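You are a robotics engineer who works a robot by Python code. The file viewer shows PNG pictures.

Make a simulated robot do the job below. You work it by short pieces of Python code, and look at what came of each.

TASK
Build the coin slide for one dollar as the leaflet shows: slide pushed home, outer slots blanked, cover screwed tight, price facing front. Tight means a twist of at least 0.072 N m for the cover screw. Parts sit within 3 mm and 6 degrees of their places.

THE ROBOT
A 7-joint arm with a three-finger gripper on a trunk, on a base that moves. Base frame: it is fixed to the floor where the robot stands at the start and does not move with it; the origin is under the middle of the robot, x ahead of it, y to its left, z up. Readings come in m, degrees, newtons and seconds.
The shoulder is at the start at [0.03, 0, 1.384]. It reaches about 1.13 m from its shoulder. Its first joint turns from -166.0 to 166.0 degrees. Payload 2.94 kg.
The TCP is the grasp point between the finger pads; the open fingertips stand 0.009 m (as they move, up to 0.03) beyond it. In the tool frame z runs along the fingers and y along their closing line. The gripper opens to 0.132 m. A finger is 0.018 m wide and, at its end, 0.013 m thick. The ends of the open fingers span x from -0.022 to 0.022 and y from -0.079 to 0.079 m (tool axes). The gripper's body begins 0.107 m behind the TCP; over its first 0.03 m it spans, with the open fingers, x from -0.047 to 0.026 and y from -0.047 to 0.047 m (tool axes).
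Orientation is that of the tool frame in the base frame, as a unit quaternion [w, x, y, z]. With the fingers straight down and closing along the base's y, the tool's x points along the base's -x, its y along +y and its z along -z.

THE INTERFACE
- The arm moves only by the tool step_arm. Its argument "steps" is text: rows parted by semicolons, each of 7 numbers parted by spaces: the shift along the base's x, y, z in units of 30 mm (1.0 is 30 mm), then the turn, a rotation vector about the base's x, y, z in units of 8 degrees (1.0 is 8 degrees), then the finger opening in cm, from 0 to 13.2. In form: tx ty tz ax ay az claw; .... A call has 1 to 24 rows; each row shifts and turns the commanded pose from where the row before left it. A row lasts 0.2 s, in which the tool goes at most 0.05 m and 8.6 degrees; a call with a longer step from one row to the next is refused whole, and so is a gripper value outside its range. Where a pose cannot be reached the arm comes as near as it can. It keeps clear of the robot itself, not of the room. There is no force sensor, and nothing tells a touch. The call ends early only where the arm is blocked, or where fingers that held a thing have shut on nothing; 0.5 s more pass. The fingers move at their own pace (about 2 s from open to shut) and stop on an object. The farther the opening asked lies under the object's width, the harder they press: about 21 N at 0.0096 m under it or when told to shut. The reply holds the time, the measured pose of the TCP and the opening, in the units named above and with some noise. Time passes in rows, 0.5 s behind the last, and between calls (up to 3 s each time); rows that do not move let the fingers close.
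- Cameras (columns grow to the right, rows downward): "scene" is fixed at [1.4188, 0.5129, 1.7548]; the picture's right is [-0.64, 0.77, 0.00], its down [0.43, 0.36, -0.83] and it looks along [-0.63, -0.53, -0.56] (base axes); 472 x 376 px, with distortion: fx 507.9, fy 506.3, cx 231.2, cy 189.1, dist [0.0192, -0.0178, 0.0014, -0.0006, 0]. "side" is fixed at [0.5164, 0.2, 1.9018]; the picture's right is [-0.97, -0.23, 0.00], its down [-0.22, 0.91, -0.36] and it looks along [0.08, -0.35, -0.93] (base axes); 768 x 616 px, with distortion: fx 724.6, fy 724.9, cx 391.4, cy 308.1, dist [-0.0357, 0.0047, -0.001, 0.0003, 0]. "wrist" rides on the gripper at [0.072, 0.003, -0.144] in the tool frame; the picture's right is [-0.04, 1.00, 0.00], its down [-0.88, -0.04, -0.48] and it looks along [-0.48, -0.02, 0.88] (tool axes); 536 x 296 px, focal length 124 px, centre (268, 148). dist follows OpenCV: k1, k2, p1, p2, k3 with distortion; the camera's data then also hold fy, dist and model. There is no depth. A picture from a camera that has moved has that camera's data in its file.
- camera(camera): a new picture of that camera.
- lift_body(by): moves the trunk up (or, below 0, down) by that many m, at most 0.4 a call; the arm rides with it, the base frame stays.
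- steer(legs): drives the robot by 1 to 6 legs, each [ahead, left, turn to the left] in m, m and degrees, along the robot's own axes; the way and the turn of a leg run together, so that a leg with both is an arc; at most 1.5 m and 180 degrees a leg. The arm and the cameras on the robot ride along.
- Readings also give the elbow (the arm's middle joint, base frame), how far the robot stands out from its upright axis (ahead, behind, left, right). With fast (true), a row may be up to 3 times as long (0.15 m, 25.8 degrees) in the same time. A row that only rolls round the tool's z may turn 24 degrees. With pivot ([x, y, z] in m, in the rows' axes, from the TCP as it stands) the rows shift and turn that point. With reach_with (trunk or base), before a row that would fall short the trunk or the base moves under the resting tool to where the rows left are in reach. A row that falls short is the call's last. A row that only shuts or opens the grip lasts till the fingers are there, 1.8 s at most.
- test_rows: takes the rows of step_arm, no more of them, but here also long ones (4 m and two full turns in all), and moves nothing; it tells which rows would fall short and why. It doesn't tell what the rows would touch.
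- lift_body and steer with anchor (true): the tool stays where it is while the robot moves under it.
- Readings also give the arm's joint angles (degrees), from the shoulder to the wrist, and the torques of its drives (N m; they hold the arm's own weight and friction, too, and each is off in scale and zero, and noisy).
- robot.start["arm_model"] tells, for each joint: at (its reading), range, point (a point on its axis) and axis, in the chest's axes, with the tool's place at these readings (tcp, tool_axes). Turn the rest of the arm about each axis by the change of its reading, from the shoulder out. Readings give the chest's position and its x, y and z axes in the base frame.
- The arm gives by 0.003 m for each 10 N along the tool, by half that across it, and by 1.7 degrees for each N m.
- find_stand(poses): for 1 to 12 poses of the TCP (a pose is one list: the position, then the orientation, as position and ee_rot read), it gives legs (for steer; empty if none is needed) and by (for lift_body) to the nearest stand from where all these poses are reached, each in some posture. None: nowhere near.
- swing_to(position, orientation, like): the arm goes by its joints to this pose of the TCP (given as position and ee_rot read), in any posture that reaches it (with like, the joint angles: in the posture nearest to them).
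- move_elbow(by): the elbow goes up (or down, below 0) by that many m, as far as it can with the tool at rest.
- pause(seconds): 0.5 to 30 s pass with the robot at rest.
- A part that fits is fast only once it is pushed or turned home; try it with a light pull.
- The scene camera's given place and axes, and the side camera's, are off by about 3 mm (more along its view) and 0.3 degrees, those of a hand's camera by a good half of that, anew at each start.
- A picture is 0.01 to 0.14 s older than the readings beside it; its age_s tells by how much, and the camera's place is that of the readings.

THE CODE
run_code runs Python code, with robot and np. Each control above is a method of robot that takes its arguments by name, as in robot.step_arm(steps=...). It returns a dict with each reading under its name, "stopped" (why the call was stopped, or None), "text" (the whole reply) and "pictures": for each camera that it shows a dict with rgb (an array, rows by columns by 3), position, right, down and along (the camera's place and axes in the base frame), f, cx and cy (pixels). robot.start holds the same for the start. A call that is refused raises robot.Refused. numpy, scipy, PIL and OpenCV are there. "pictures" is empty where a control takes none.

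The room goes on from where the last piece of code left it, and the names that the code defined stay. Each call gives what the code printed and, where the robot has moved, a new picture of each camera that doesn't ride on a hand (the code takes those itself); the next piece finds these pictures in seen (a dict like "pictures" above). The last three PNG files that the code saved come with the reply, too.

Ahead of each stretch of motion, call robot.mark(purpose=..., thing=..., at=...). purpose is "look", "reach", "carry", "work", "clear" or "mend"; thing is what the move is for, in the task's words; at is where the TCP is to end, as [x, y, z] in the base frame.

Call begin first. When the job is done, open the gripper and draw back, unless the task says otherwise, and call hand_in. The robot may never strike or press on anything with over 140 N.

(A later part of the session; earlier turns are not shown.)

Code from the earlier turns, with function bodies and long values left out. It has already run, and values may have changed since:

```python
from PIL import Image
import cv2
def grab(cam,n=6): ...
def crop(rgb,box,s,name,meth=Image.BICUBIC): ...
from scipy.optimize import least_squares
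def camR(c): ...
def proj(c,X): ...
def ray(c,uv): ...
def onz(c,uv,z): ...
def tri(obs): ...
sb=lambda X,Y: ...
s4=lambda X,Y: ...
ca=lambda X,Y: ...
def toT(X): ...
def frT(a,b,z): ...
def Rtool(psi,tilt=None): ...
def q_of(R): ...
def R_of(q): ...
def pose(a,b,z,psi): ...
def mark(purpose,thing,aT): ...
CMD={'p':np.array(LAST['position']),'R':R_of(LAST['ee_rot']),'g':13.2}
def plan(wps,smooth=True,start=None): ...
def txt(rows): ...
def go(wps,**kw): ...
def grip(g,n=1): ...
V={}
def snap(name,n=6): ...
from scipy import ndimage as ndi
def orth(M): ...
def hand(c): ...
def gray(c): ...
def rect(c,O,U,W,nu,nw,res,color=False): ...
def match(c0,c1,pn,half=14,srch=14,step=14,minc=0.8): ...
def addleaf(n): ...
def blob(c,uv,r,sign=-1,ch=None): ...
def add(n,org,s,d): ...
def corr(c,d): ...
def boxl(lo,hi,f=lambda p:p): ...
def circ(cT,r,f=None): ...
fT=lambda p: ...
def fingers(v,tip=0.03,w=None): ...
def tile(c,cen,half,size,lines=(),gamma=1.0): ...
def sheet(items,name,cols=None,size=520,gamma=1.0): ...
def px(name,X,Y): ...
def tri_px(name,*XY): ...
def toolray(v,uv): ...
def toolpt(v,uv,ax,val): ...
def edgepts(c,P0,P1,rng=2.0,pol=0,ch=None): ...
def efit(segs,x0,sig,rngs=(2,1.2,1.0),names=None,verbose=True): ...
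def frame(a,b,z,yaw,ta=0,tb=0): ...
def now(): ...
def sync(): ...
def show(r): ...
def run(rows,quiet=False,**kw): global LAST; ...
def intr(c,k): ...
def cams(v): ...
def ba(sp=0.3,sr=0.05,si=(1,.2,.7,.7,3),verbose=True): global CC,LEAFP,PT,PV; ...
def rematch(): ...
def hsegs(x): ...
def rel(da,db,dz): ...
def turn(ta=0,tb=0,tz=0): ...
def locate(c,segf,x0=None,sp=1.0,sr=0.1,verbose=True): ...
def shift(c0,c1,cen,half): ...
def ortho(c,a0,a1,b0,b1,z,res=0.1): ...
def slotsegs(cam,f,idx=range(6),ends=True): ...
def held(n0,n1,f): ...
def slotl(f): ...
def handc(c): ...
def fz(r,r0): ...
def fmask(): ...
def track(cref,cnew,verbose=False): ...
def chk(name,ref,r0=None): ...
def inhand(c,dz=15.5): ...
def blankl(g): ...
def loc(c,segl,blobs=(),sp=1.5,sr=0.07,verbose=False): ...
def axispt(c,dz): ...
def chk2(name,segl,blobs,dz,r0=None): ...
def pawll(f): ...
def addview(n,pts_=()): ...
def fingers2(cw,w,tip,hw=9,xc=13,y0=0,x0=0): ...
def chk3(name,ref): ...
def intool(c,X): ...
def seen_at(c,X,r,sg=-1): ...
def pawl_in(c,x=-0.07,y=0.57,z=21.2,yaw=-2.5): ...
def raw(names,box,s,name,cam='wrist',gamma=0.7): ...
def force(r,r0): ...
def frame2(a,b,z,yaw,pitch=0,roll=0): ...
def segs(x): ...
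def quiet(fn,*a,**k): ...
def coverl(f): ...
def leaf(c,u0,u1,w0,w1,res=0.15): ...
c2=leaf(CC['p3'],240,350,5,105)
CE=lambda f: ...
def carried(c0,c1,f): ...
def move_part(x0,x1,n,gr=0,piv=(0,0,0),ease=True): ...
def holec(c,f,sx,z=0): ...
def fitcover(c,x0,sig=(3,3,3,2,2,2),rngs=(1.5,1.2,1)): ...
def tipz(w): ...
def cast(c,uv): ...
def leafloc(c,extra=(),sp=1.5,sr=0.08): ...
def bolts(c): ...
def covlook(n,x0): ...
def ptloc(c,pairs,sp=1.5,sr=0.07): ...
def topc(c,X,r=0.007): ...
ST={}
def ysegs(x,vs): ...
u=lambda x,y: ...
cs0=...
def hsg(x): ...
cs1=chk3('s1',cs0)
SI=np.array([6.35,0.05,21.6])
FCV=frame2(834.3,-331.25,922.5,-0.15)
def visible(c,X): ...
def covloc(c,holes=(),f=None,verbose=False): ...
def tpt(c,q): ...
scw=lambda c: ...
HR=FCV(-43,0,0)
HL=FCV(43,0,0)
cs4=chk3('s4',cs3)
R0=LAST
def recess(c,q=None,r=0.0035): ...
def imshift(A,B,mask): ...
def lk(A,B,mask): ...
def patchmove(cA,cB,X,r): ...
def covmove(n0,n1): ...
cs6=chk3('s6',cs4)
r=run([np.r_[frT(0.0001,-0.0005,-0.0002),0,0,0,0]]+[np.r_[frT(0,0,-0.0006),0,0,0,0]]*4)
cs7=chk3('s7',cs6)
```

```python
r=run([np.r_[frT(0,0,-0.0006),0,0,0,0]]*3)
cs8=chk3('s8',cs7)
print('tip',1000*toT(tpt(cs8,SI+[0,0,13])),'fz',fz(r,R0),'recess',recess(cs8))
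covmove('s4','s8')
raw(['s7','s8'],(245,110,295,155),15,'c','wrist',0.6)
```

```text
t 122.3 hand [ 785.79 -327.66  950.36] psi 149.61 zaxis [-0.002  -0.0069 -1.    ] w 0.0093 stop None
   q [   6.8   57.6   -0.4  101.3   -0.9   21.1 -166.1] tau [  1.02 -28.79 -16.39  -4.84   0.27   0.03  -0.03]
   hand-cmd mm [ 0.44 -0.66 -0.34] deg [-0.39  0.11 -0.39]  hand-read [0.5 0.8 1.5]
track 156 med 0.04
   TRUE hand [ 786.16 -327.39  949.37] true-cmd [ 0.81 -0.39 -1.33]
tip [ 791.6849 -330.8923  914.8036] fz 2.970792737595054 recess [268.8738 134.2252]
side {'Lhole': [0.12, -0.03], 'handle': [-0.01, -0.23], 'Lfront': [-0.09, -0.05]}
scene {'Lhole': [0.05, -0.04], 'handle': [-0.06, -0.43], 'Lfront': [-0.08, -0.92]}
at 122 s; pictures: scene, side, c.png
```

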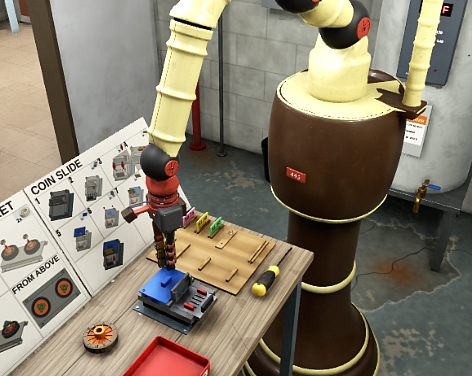

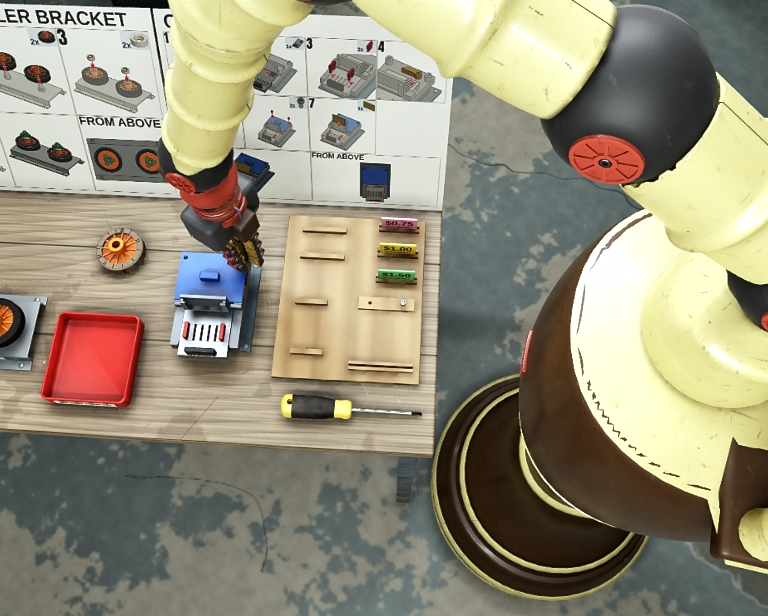

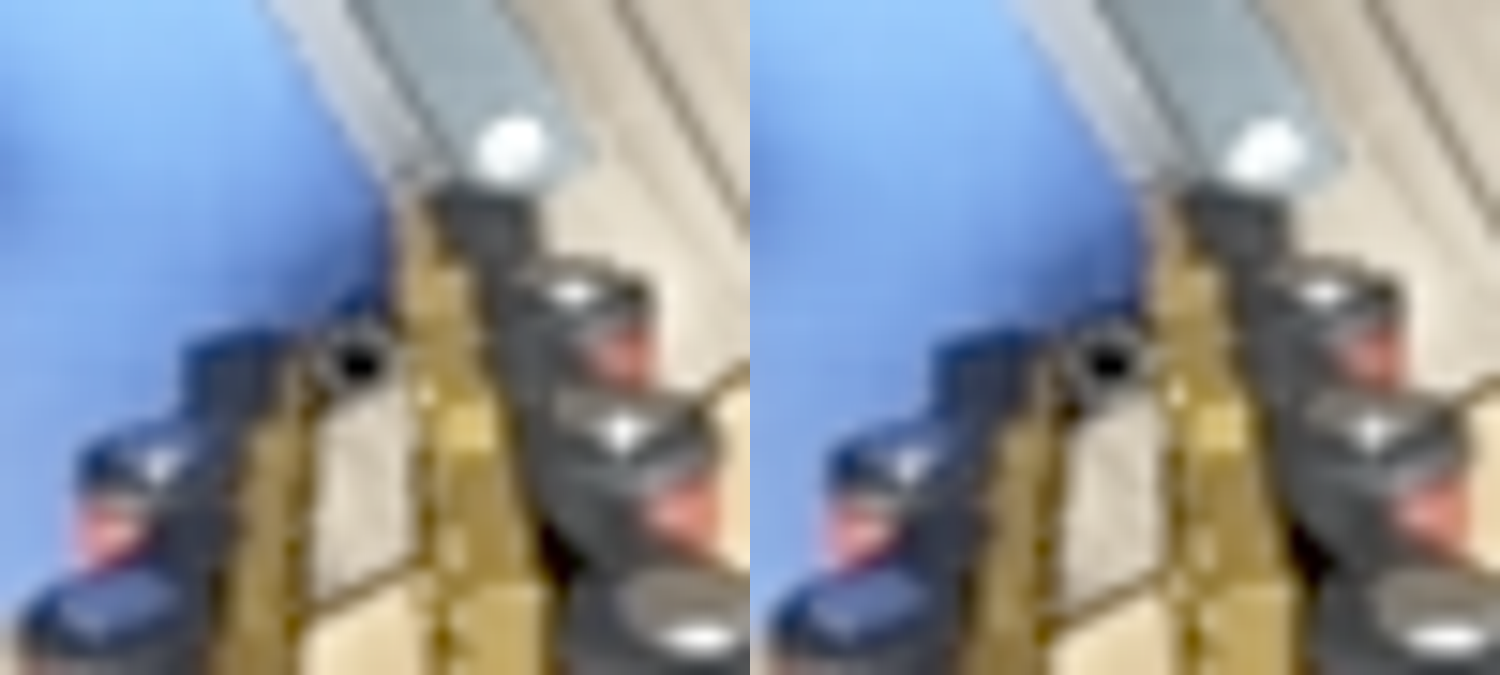

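```python
rr=robot.camera(camera='wrist');print([k for k in rr.keys()])
def tauavg(n=6):
    T=[]
    for i in range(n):
        r=robot.pause(seconds=0.5);T.append(r['joint torques'])
    T=np.array(T);r=dict(r);r['joint torques']=T.mean(0);print('tau',T.mean(0).round(3),'sd',T.std(0,ddof=1).round(3));return r
ra=tauavg(4)
Rf=dict(R0);Rf['joint torques']=np.mean([V[n]['r']['joint torques'] for n in('s3','s4','s5','s6','s7')],0)
print(Rf['joint torques'],fz(ra,Rf))
cs9=chk3('s9',cs8)
C=cams(V['s9'])
fl=fingers2(cs9,9.3,26.0)
sheet([(C['scene'],HR,0.035,[]),(C['scene'],HR,0.035,[('red',fl),('lime',coverl(FCV))])],'a',size=700,gamma=0.6)
```

```text
['stopped', 'text', 'taken', 'pictures']
tau [  0.198 -29.102 -15.875  -4.408   0.283   0.508  -0.018] sd [0.238 0.403 0.304 0.617 0.087 0.177 0.059]
[  0.62  -30.498 -17.674  -5.624   0.184   0.012  -0.05 ] 3.236457912688861
track 155 med 0.04
   TRUE hand [ 786.19 -327.56  949.33] true-cmd [ 0.84 -0.56 -1.37]
at 124 s; pictures: scene, side, a.png
```

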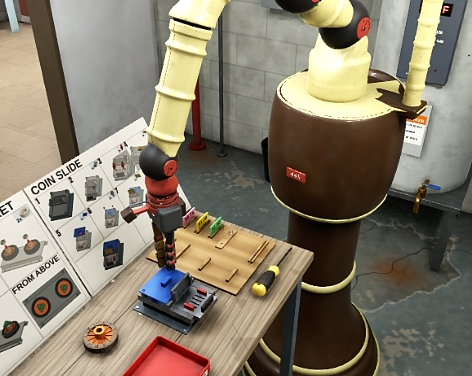

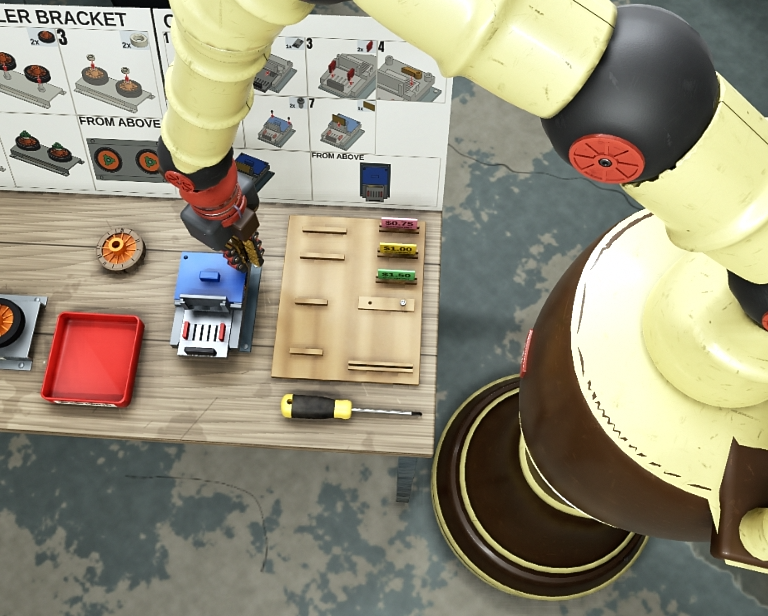

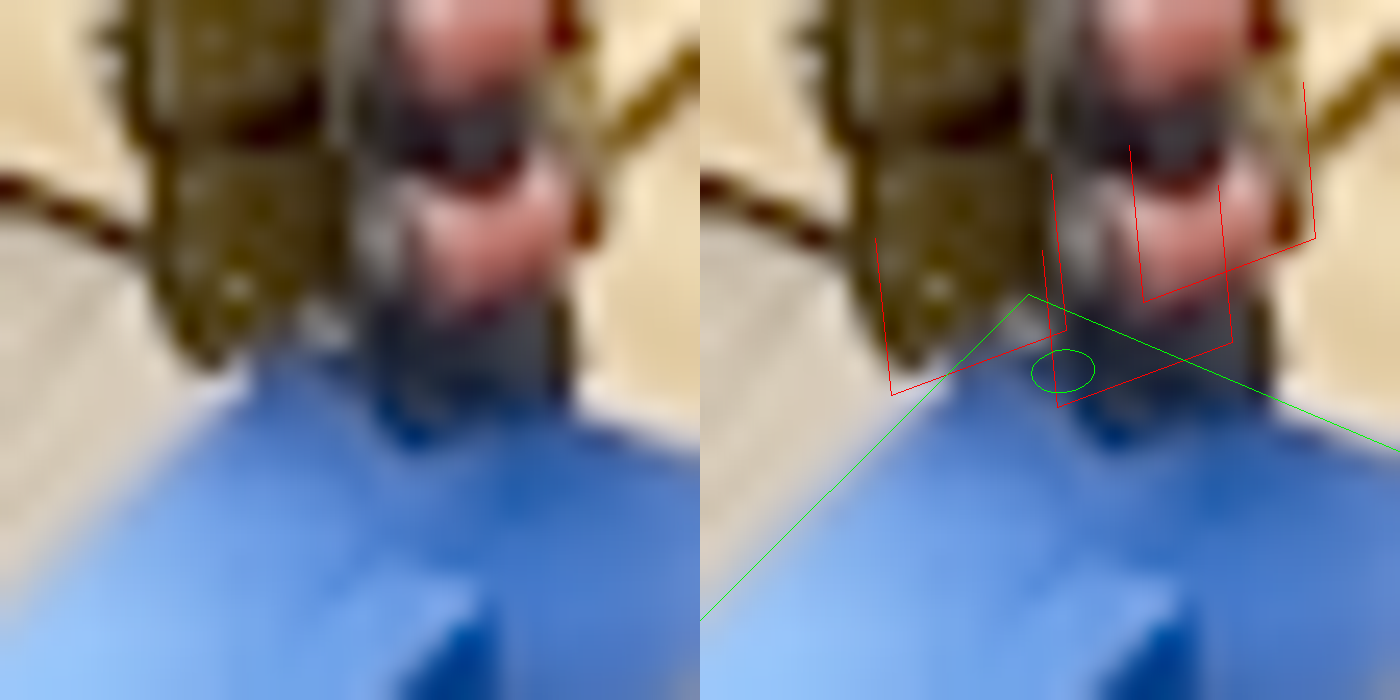

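```python
mark('clear','cover screw',rel(0,0,25))
rows=[np.r_[0,0,0.0008,0,0,0,0],np.r_[0,0,0,0,0,0,1.7],np.r_[0,0,0.003,0,0,0,1.7],np.r_[0,0,0.008,0,0,0,1.7]]
r=run(rows)
cs10=chk3('s10',cs4)
covmove('s4','s10')
C=cams(V['s10'])
sheet([(cs10,HR,0.025,[('lime',coverl(FCV))]),(C['scene'],HR,0.035,[]),(C['side'],HR,0.035,[])],'a',size=520,gamma=0.7)
```

```text
t 126.2 hand [ 785.53 -326.85  962.24] psi 149.66 zaxis [-0.0054  0.0002 -1.    ] w 0.0166 stop None
   q [   6.9   56.5   -0.5  101.7   -0.1   22.3 -166.8] tau [  0.21 -30.02 -18.11  -6.04   0.1    0.18   0.04]
   hand-cmd mm [ 0.18  0.15 -0.26] deg [ 0.01  0.31 -0.34]  hand-read [1.6 0.4 1.6]
track 151 med 0.04
   TRUE hand [ 785.03 -327.01  961.03] true-cmd [-0.32 -0.01 -1.47]
side {'Lhole': [0.12, 0.18], 'handle': [0.07, 0.18], 'Lfront': [0.09, 0.03]}
scene {'Lhole': [0.1, 0.12], 'handle': [0.01, 0.21], 'Lfront': [0.06, -0.03]}
at 126 s; pictures: scene, side, a.png
```

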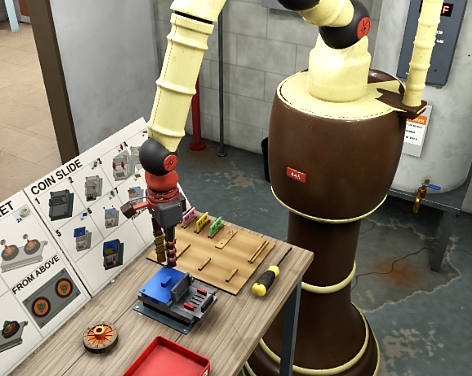

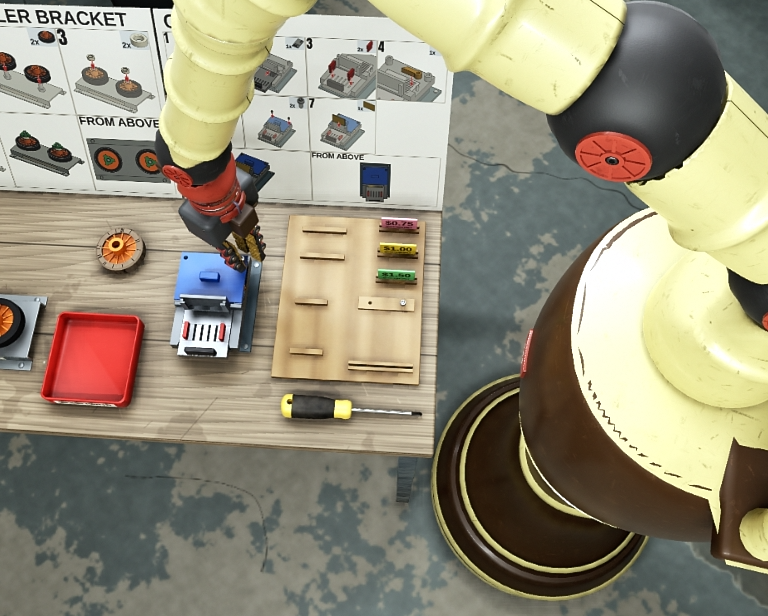

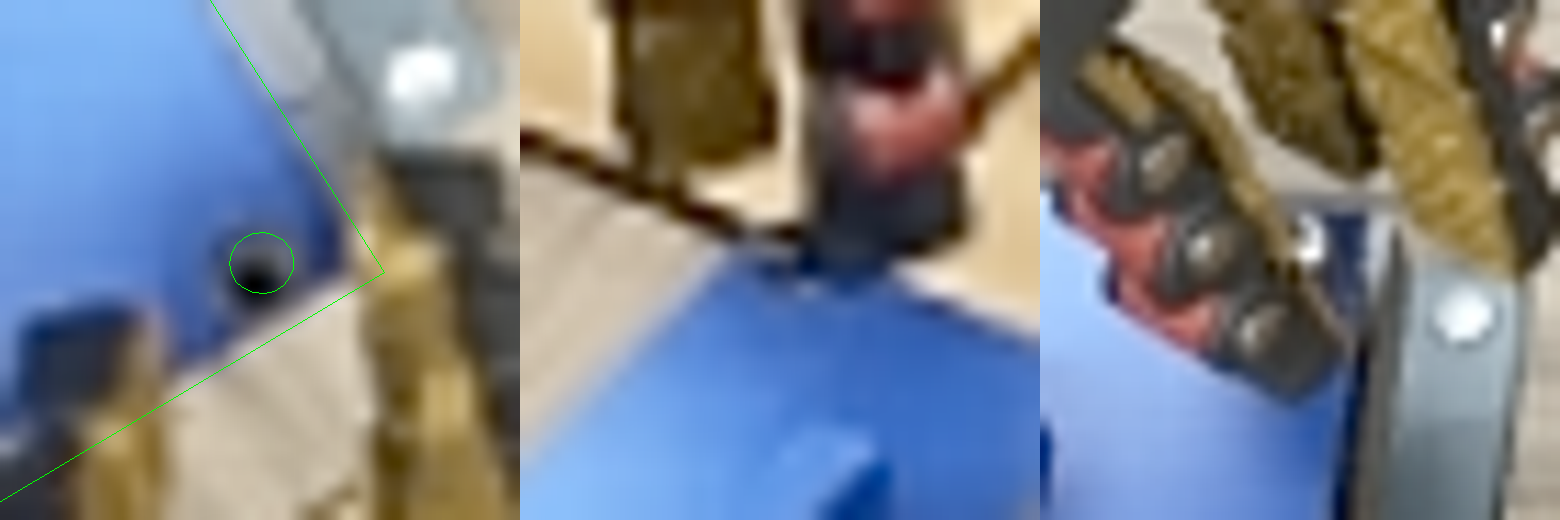

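```python
def recw(c,X,r=0.0035): return blob(c,proj(c,X)[0],r*c['f']/((X-c['position'])@camR(c)[2]),-1)
u=recw(cs10,HR+[0,0,0.004])
for z in(0.924,0.926,0.928): print(1000*toT(onz(cs10,u,z)))
print('s8 recess ray',[(1000*toT(onz(cs8,recess(cs8),z))).round(2) for z in (0.926,0.927,0.928)])
mark('reach','cover screw',(0.5503,-0.286,0.9059))
r=go([(rel(-8,0,12),turn(tz=-3),1.7,0.02),((0.575,-0.286,0.950),Rtool(90),1.7,0.04),((0.5503,-0.286,0.930),None,1.7,0.025),((0.5503,-0.286,0.915),None,1.7,0.01)])
v=snap('t0');C=cams(v)
print(V['s0']['cmd']['p'],1000*toT(V['s0']['cmd']['p']),1000*toT(V['s1']['cmd']['p']),1000*toT(V['s2']['cmd']['p']))
print(ST)
S2=frT(.5503,-.2925,.8825)
sheet([(C['wrist'],S2,0.03,[('red',circ(toT(S2),0.00465))]),(C['scene'],HR,0.025,[]),(C['side'],HR,0.025,[])],'a',size=520,gamma=0.8)
```

```text
[ 790.2204 -329.7509  924.    ]
[ 790.8552 -330.1422  926.    ]
[ 791.49   -330.5336  928.    ]
s8 recess ray [array([ 791.06, -330.17,  926.  ]), array([ 791.4 , -330.38,  927.  ]), array([ 791.74, -330.59,  928.  ])]
t 129.0 hand [ 548.72 -287.24  914.56] psi 89.96 zaxis [-0.0047 -0.0032 -1.    ] w 0.0173 stop None
   q [  11.9   47.    17.   125.3    0.9   -9.5 -113. ] tau [  0.29 -23.09 -11.57   1.57   0.37  -0.04  -0.11]
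   hand-cmd mm [-1.58 -1.24 -0.44] deg [-0.18  0.27 -0.04]  hand-read [-1.   0.2  2. ]
[ 0.6425 -0.1729  0.915 ] [ 601.2 -285.   915. ] [ 601.1 -284.9  905.5] [ 601.  -284.4  905.5]
{'scr1': array([ 0.6429, -0.1805,  0.8825]), 'scr2': array([ 0.5937, -0.1894,  0.8826])}
at 129 s; pictures: scene, side, a.png
```

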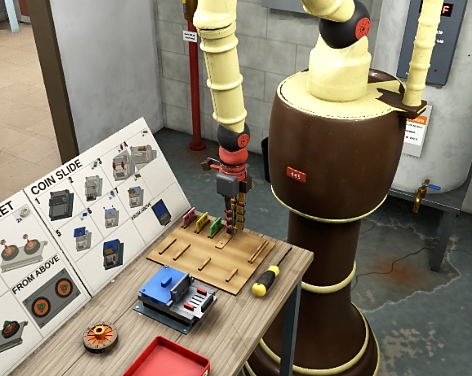

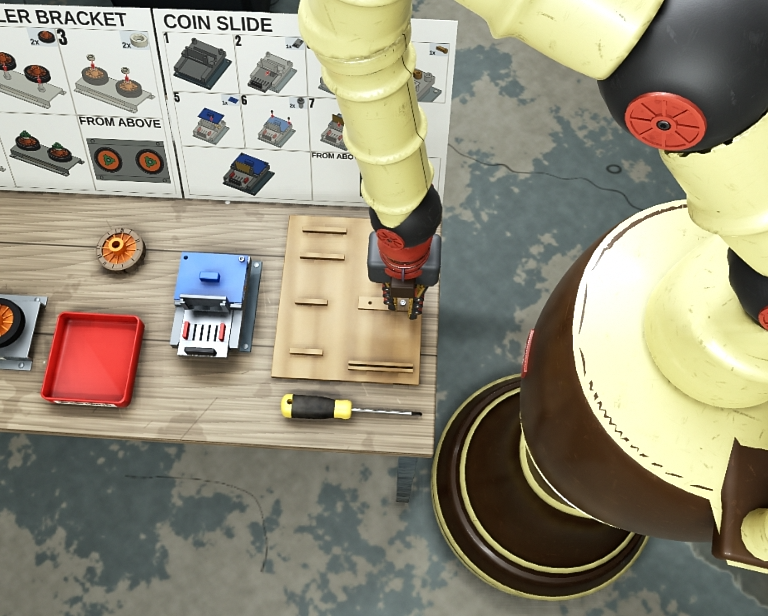

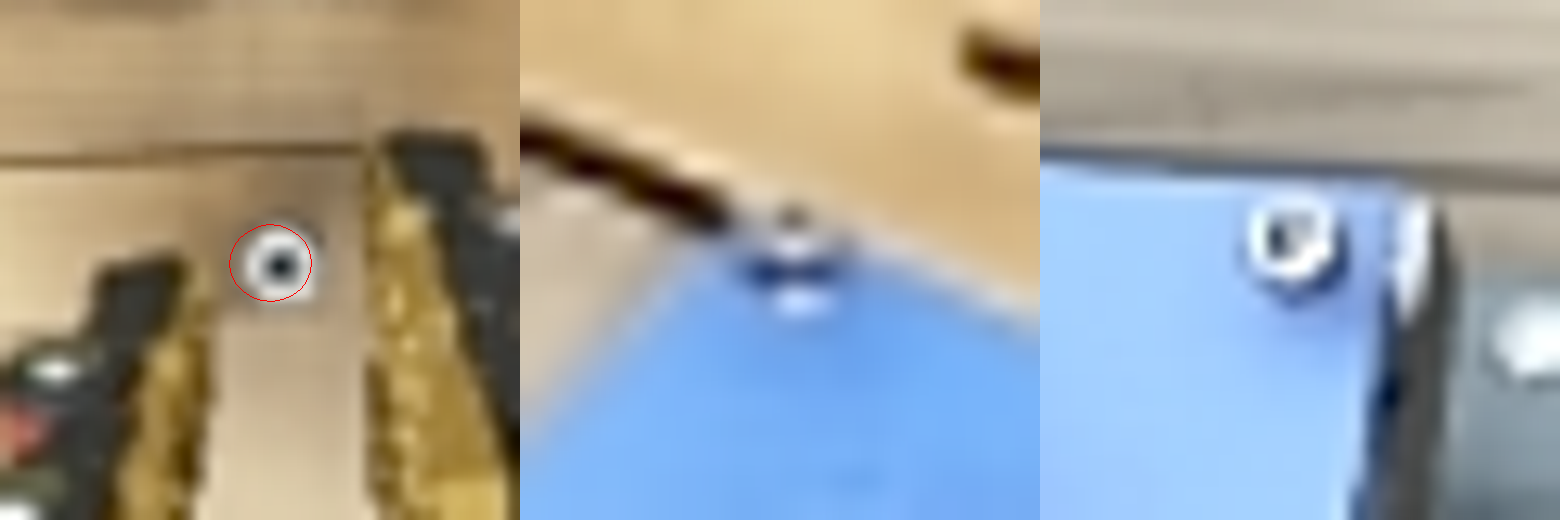

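```python
ct0=track(cs0,C['wrist'],True);ct0=track(cs0,ct0,True)
print('hand',axispt(ct0,0),'true-cmd',axispt(ct0,0)-1000*toT(CMD['p']))
u=topc(ct0,S2);X=onz(ct0,u,0.8825);print(1000*toT(X),intool(ct0,X))
u=recw(ct0,X);X=onz(ct0,u,0.8825);print('recess',1000*toT(X),intool(ct0,X))
for c,n in((cs0,'s0'),(cs1,'s1')):
    print(n,axispt(c,0),axispt(c,0)-1000*toT(V[n]['cmd']['p']))
    X=onz(c,topc(c,ST['scr1']),.8825);print(1000*toT(X),intool(c,X),intool(c,onz(c,recw(c,X),.8825)))
# screw 1 in side cam
us=topc(C['side'],HR+[0,0,0.0055],0.006)
def ringc(c,X):
    g=c['rgb'][...,0].astype(float);u=proj(c,X)[0];s=c['f']/((X-c['position'])@camR(c)[2])
    t=np.linspace(0,2*np.pi,40,endpoint=False);ring=proj(c,[X+0.0033*np.array([np.cos(a),np.sin(a),0]) for a in t])-u
    best=max(((ndi.map_coordinates(g,[u[1]+dy+ring[:,1]-.5,u[0]+dx+ring[:,0]-.5],order=1).mean(),dx,dy) for dx in np.arange(-2,2,.05) for dy in np.arange(-2,2,.05)))
    return u+best[1:]
us=ringc(C['side'],HR+[0,0,0.0055])
for z in(.926,.928,.930): print(1000*toT(onz(C['side'],us,z)))
X,e=tri([(C['side'],us),(cs10,recw(cs10,HR+[0,0,0.004]))])[:2];print(1000*toT(X),e)
```

```text
track 139 med 0.47
track 139 med 0.45
hand [ 550.11 -287.76  913.52] true-cmd [-0.19 -1.76 -1.48]
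[ 550.4699 -293.1182  882.5   ] [ 5.28 -0.43 31.03]
recess [ 550.5251 -292.9419  882.5   ] [ 5.1  -0.48 31.03]
s0 [ 600.35 -286.38  914.31] [-0.85 -1.38 -0.69]
[ 599.5984 -292.9729  882.5   ] [ 6.53  0.8  31.82] [ 4.43 -1.   31.82]
s1 [ 600.37 -286.5   904.75] [-0.73 -1.6  -0.75]
[ 599.9485 -292.6085  882.5   ] [ 6.05  0.42 22.27] [ 4.46  0.22 22.26]
[ 792.8914 -332.8701  926.    ]
[ 792.381  -331.9735  928.    ]
[ 791.8706 -331.0768  930.    ]
[ 791.9912 -331.0043  929.933 ] [array([-0.1,  0.1]), array([0.1, 0. ])]
at 129 s; pictures: none, as the robot has not moved
```

```python
Cs=cams(V['start']);C3=cams(V['s3']);C0=cams(V['s0']);Ct=cams(V['t0'])
def hgt(c,u,xy):
    o,d=ray(c,u);t=(xy-o[:2])@d[:2]/(d[:2]@d[:2]);X=o+t*d;return round(1000*X[2],2),(1000*toT(np.r_[X[:2]-xy,0])[:2]).round(2)
# hole in cover by side cam
hc=holec(C0['side'],FCV,-43);Hs=FCV(-43+hc[0],hc[1],0);print('cover hole (side)',1000*toT(Hs))
print('screw 1 top',hgt(Ct['side'],us,Hs[:2]))
# boss hole by side cam
ub=recw(Cs['side'],frT(.79135,-.33105,.9194),0.004);B=onz(Cs['side'],ub,.9194);print('boss',1000*toT(B),hgt(Ct['side'],us,B[:2]))
ub=recw(Cs['side'],frT(.87745,-.33125,.9194),0.004);B=onz(Cs['side'],ub,.9194);print('bossL',1000*toT(B))
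# rack
u1=ringc(Cs['side'],ST['scr1']);u2=ringc(Cs['side'],ST['scr2'])
uh=recw(C3['side'],ST['scr1']-[0,0,.004],0.005)
for z in(.876,.878,.880): 
    X=onz(C3['side'],uh,z);print('strip hole',1000*toT(X),hgt(Cs['side'],u1,X[:2]))
uw=recw(ct0,ST['scr1']-[0,0,.004],0.005);X,e=tri([(C3['side'],uh),(ct0,uw)]);print(1000*toT(X),e)
X,e=tri([(Cs['side'],u2),(ct0,topc(ct0,S2))]);print('scr2',1000*toT(X),e)
X,e=tri([(Cs['side'],u2),(ct0,topc(ct0,S2)),(cs0,topc(cs0,S2)),(cs1,topc(cs1,S2))]);print('scr2',1000*toT(X),e)
zl=lambda P,zs:sum([circ((*toT(P)[:2],z),0.00465) for z in zs],[])
sheet([(Ct['scene'],HR,0.02,[('red',zl(HR,[.928])),('lime',zl(HR,[.9225]))]),(Ct['side'],HR,0.02,[('red',zl(HR,[.928])),('lime',zl(HR,[.9225]))]),(ct0,HR,0.04,[('red',zl(HR,[.928])),('lime',zl(HR,[.9225]))]),
(Cs['scene'],S2,0.02,[('red',zl(S2,[.8825]))]),(Cs['side'],S2,0.02,[('red',zl(S2,[.8825]))]),(C0['scene'],HR,0.02,[('lime',zl(HR,[.9225]))])],'a',cols=3,size=500)
```

```text
cover hole (side) [ 791.0994 -330.9938  922.5   ]
screw 1 top (np.float64(930.88), array([0.55, 0.31]))
boss [ 791.5501 -331.0934  919.4   ] (np.float64(930.28), array([0.25, 0.14]))
bossL [ 877.2308 -330.9822  919.4   ]
strip hole [ 600.3128 -292.344   876.    ] (np.float64(884.96), array([-0.02, -0.  ]))
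strip hole [ 600.2026 -291.57    878.    ] (np.float64(886.94), array([-0.02, -0.  ]))
strip hole [ 600.0924 -290.796   880.    ] (np.float64(888.92), array([-0.02, -0.  ]))
[ 600.3137 -293.1225  873.8787] [array([0.1, 0. ]), array([-0.1, -0. ])]
scr2 [ 550.3277 -293.2088  882.7354] [array([-0.1, -0. ]), array([ 0.1, -0. ])]
scr2 [ 550.1518 -292.9523  883.7816] [array([ 0. , -0.1]), array([0.2, 0.4]), array([-0. , -0.3]), array([-0.3, -0.1])]
at 129 s; pictures: a.png
```

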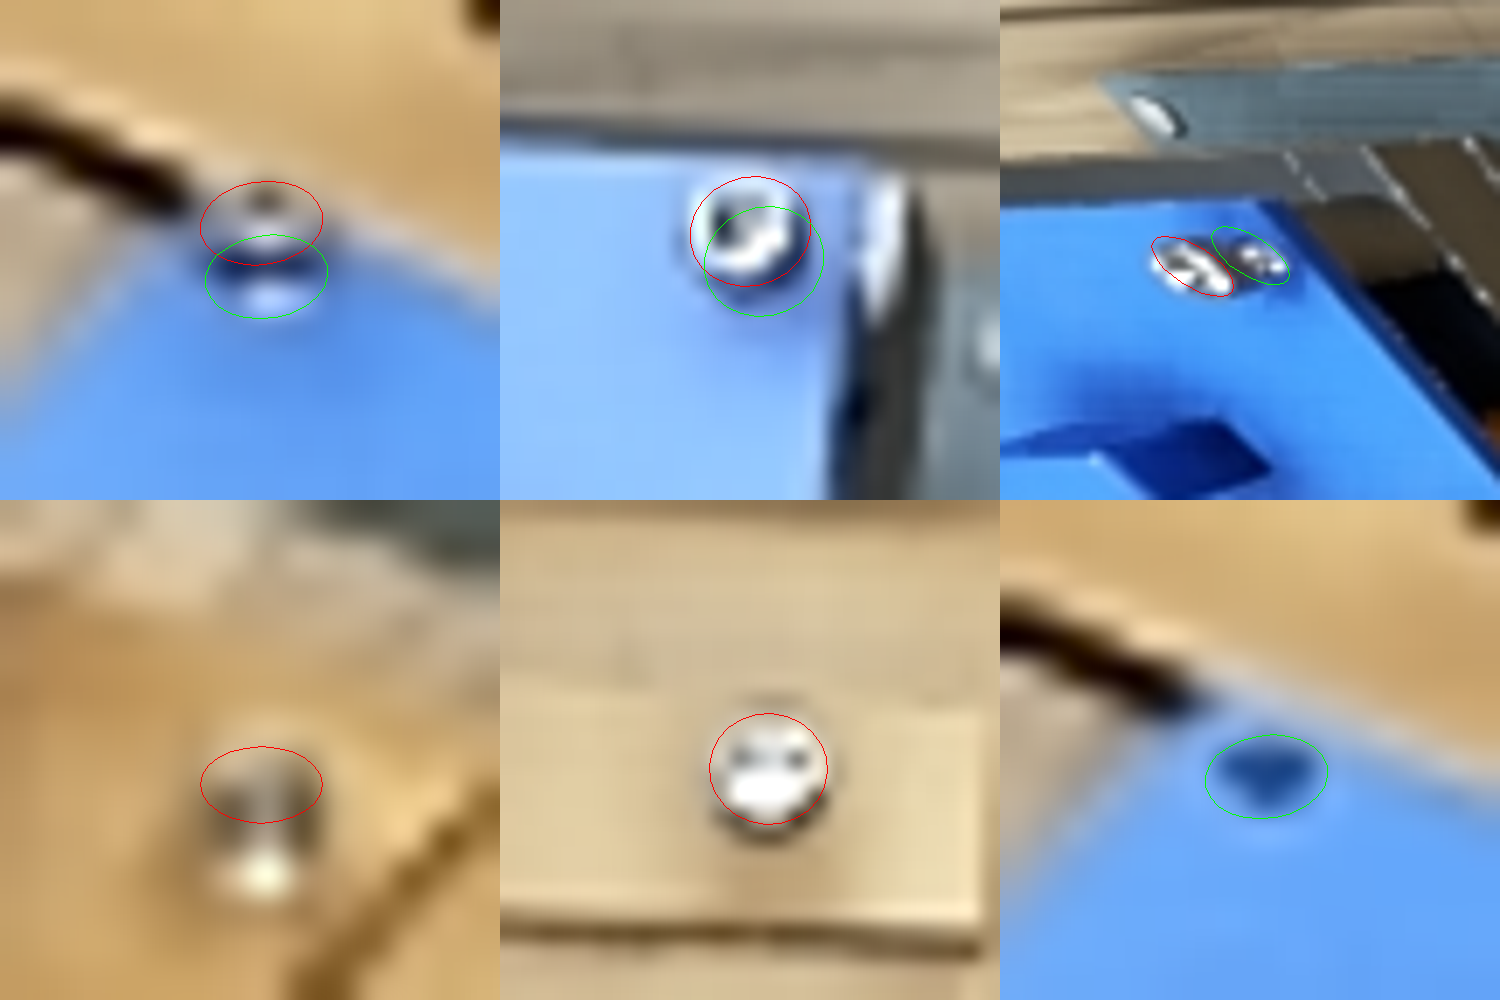

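```python
r=go([(rel(0.3,1.1,-7.8),None,1.7,0.004)])
ct1=chk3('t1',ct0)
X=onz(ct1,topc(ct1,S2),0.8835);print(1000*toT(X),intool(ct1,X))
q=intool(ct1,X)
if abs(q[0]-6.3)<1.3 and abs(q[1])<1.2 and 21.3<q[2]<22.9:
    r=grip(0);r=grip(0)
    ct2=chk3('t2',ct1);print(recess(ct2))
    raw(['s2','t2'],(245,110,295,155),15,'c','wrist',0.6)
```

```text
t 130.1 hand [ 549.63 -284.35  906.11] psi 90.01 zaxis [-0.0051 -0.0024 -1.    ] w 0.0173 stop None
   q [  11.7   48.    17.5  124.6    0.9  -10.2 -112.8] tau [  0.46 -22.56 -11.41   1.27   0.22   0.11  -0.06]
   hand-cmd mm [-0.97  0.55 -1.09] deg [-0.14  0.29  0.01]  hand-read [0.4 1.9 0.2]
track 137 med 0.2
   TRUE hand [ 549.88 -286.65  905.51] true-cmd [-0.72 -1.75 -1.69]
[ 551.0425 -293.0919  883.5   ] [ 6.37 -1.22 22.03]
at 130 s; pictures: scene, side
```

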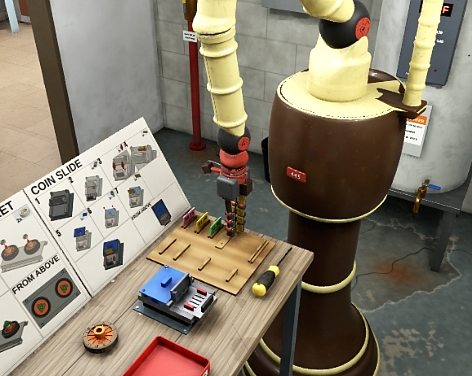

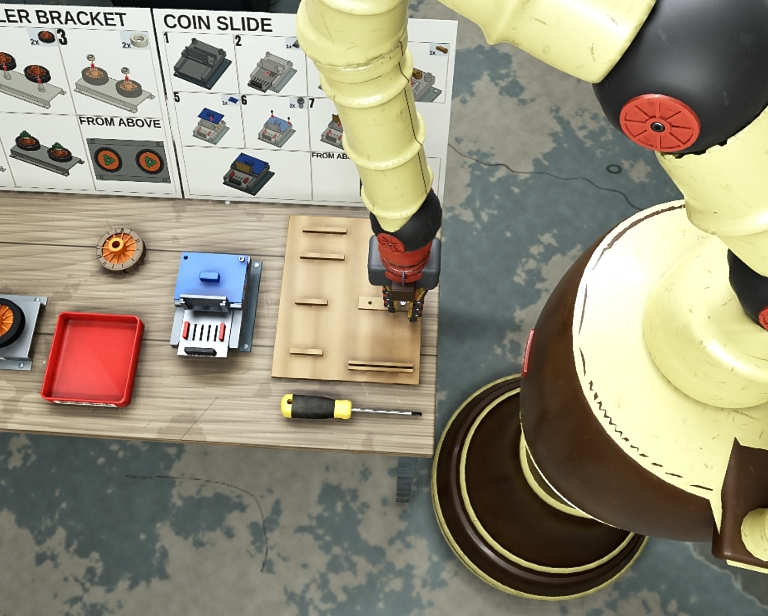

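```python
X=onz(ct1,recw(ct1,X),0.8835);print(1000*toT(X),intool(ct1,X))
raw(['s1','t1'],(245,110,295,155),15,'c','wrist',0.8)
```

```text
[ 550.3763 -293.2107  883.5   ] [ 6.49 -0.56 22.03]
at 130 s; pictures: c.png
```

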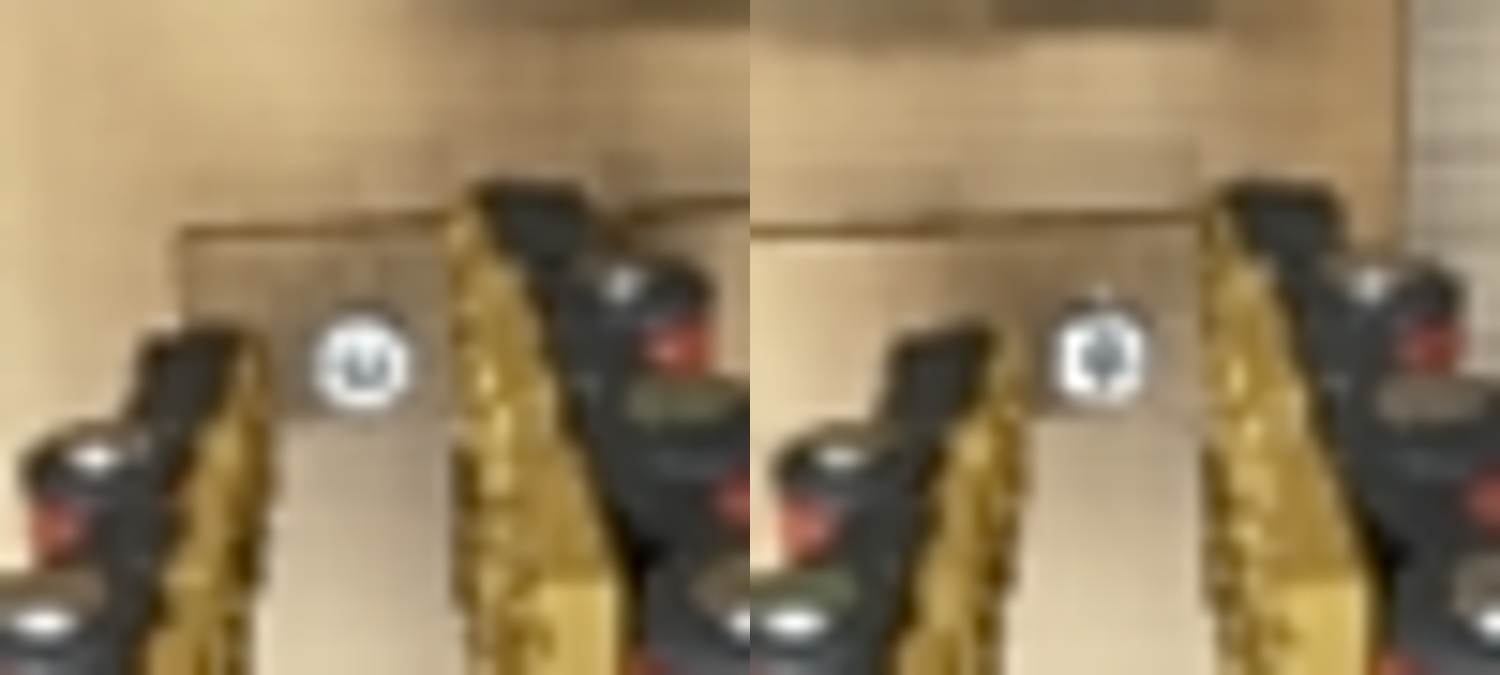

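```python
r=run([np.r_[frT(0.0006,0,0),0,0,0,0]]+[np.r_[np.zeros(6),0]]*3)
ct2=chk3('t2',ct1);print(recess(ct2))
raw(['s2','t2'],(245,110,295,155),15,'c','wrist',0.6)
```

```text
t 131.6 hand [ 549.84 -285.69  906.54] psi 90.00 zaxis [-0.0021 -0.0035 -1.    ] w 0.0088 stop None
   q [  11.6   47.9   17.4  124.5    1.    -9.9 -112.9] tau [  0.73 -22.6  -11.     1.17   0.2    0.12  -0.03]
   hand-cmd mm [-1.36 -0.79 -0.66] deg [-0.2   0.12  0.  ]  hand-read [0.1 0.4 0. ]
track 149 med 0.1
   TRUE hand [ 550.72 -286.54  906.02] true-cmd [-0.48 -1.64 -1.18]
[267.4326 135.2677]
at 132 s; pictures: scene, side, c.png
```

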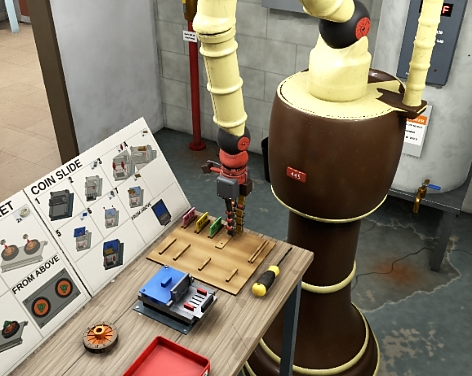

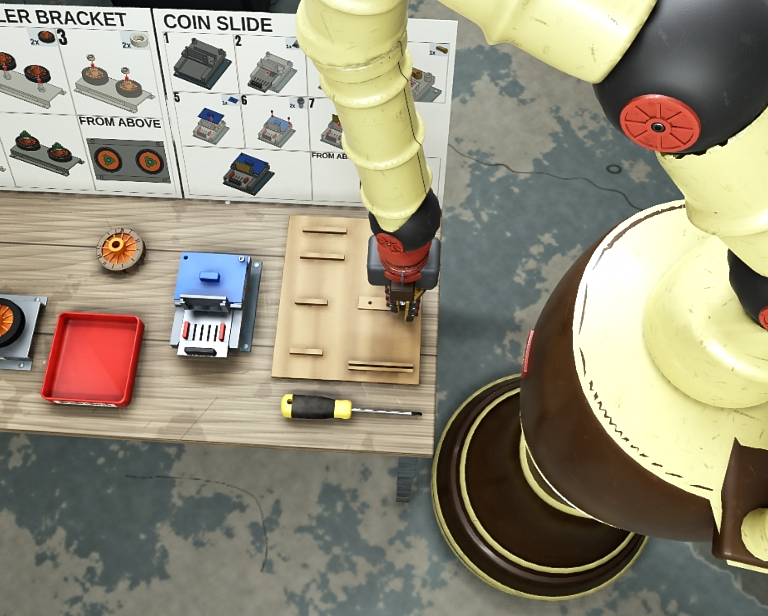

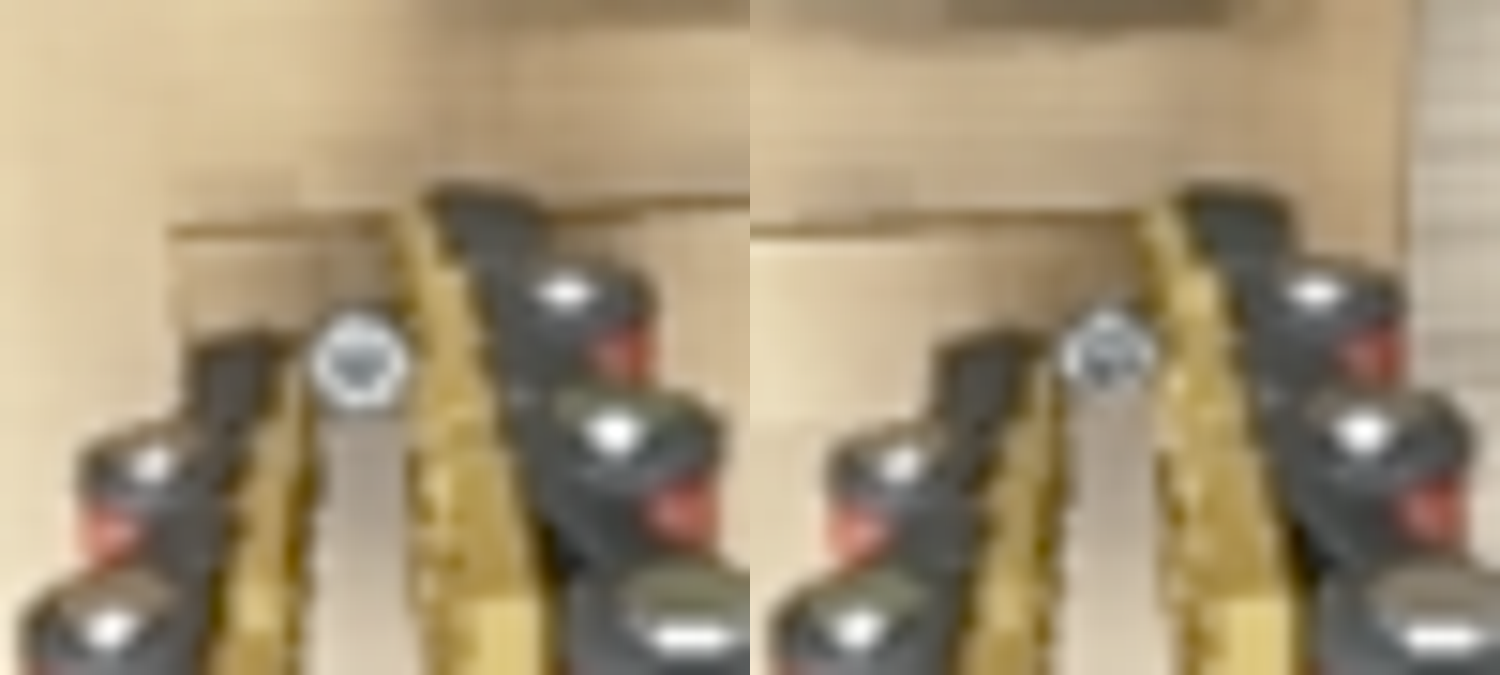

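```python
SI1=SI.copy();SI=np.array([6.5,0.05,22.5])
mark('carry','cover screw',(0.8716,-0.3277,0.953))
r=go([(rel(0,0,16),None,0,0.008),((0.575,-0.290,0.955),Rtool(96),0,0.025),((0.74,-0.32,0.99),Rtool(130),0,0.04),((0.855,-0.3277,0.988),Rtool(153),0,0.035),((0.8716,-0.3277,0.977),None,0,0.015),((0.8716,-0.3277,0.9655),None,0,0.006)])
v=snap('t3');C=cams(v)
ct3=covloc(C['wrist']);print('hand',axispt(ct3,0),axispt(ct3,0)-1000*toT(CMD['p']))
c2=track(cs4,ct3,True);c2=track(cs4,c2,True);print('hand',axispt(c2,0))
print(recess(ct3))
sheet([(ct3,HL,0.03,[('red',scw(ct3)),('lime',coverl(FCV))]),(ct3,HL,0.03,[]),(C['side'],HL,0.04,[]),(C['scene'],HL,0.04,[])],'a',cols=2,size=600,gamma=0.7)
Image.fromarray(v['wrist']['rgb']).resize((1340,740),Image.BICUBIC).save('b.png')
```

```text
t 135.6 hand [ 872.67 -329.04  963.08] psi 152.73 zaxis [ 0.0011  0.0013 -1.    ] w 0.0088 stop None
   q [   5.    60.8    1.6   84.6    0.3   32.7 -168.3] tau [  0.33 -33.97 -19.91  -7.64   0.21  -0.01   0.08]
   hand-cmd mm [ 1.07 -1.34 -2.42] deg [ 0.08 -0.06 -0.27]  hand-read [0.6 0.5 0.6]
Traceback (most recent call last):
  File "code102", line 5, in <module>
    ct3=covloc(C['wrist']);print('hand',axispt(ct3,0),axispt(ct3,0)-1000*toT(CMD['p']))
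  File "code83", line 18, in covloc
    c=loc(c,S,[],verbose=False)
  File "code50", line 16, in loc
    x=least_squares(res,x).x
      ~~~~~~~~~~~~~^^^^^^^
  File "code50", line 14, in res
    r=np.concatenate(out)/0.25
      ~~~~~~~~~~~~~~^^^^^
ValueError: need at least one array to concatenate
at 136 s; pictures: scene, side
```

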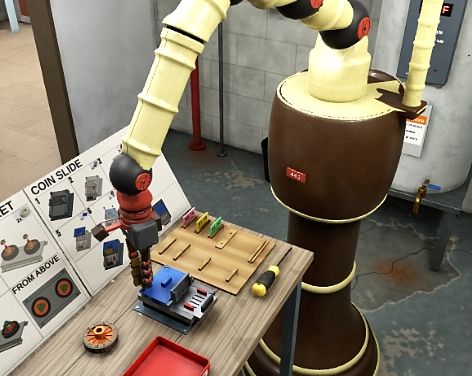

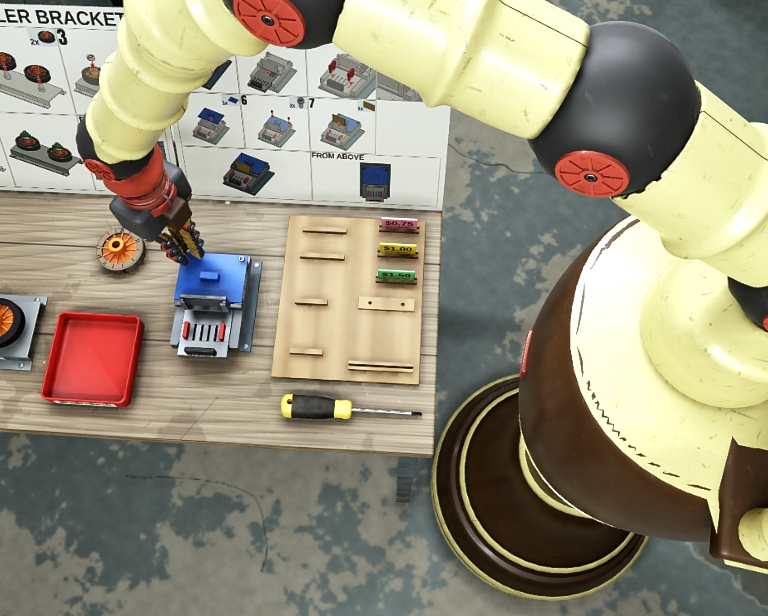

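```python
c2=track(cs4,C['wrist'],True);c2=track(cs4,c2,True);print('hand',axispt(c2,0));ct3=c2
print(recess(ct3))
sheet([(ct3,HL,0.03,[('red',scw(ct3)),('lime',coverl(FCV))]),(ct3,HL,0.03,[]),(C['side'],HL,0.04,[]),(C['scene'],HL,0.04,[])],'a',cols=2,size=600,gamma=0.7)
Image.fromarray(v['wrist']['rgb']).resize((1340,740),Image.BICUBIC).save('b.png')
```

```text
track 151 med 0.99
track 151 med 0.98
hand [ 872.47 -327.94  962.92]
[268.4722 133.8167]
at 136 s; pictures: a.png, b.png
```

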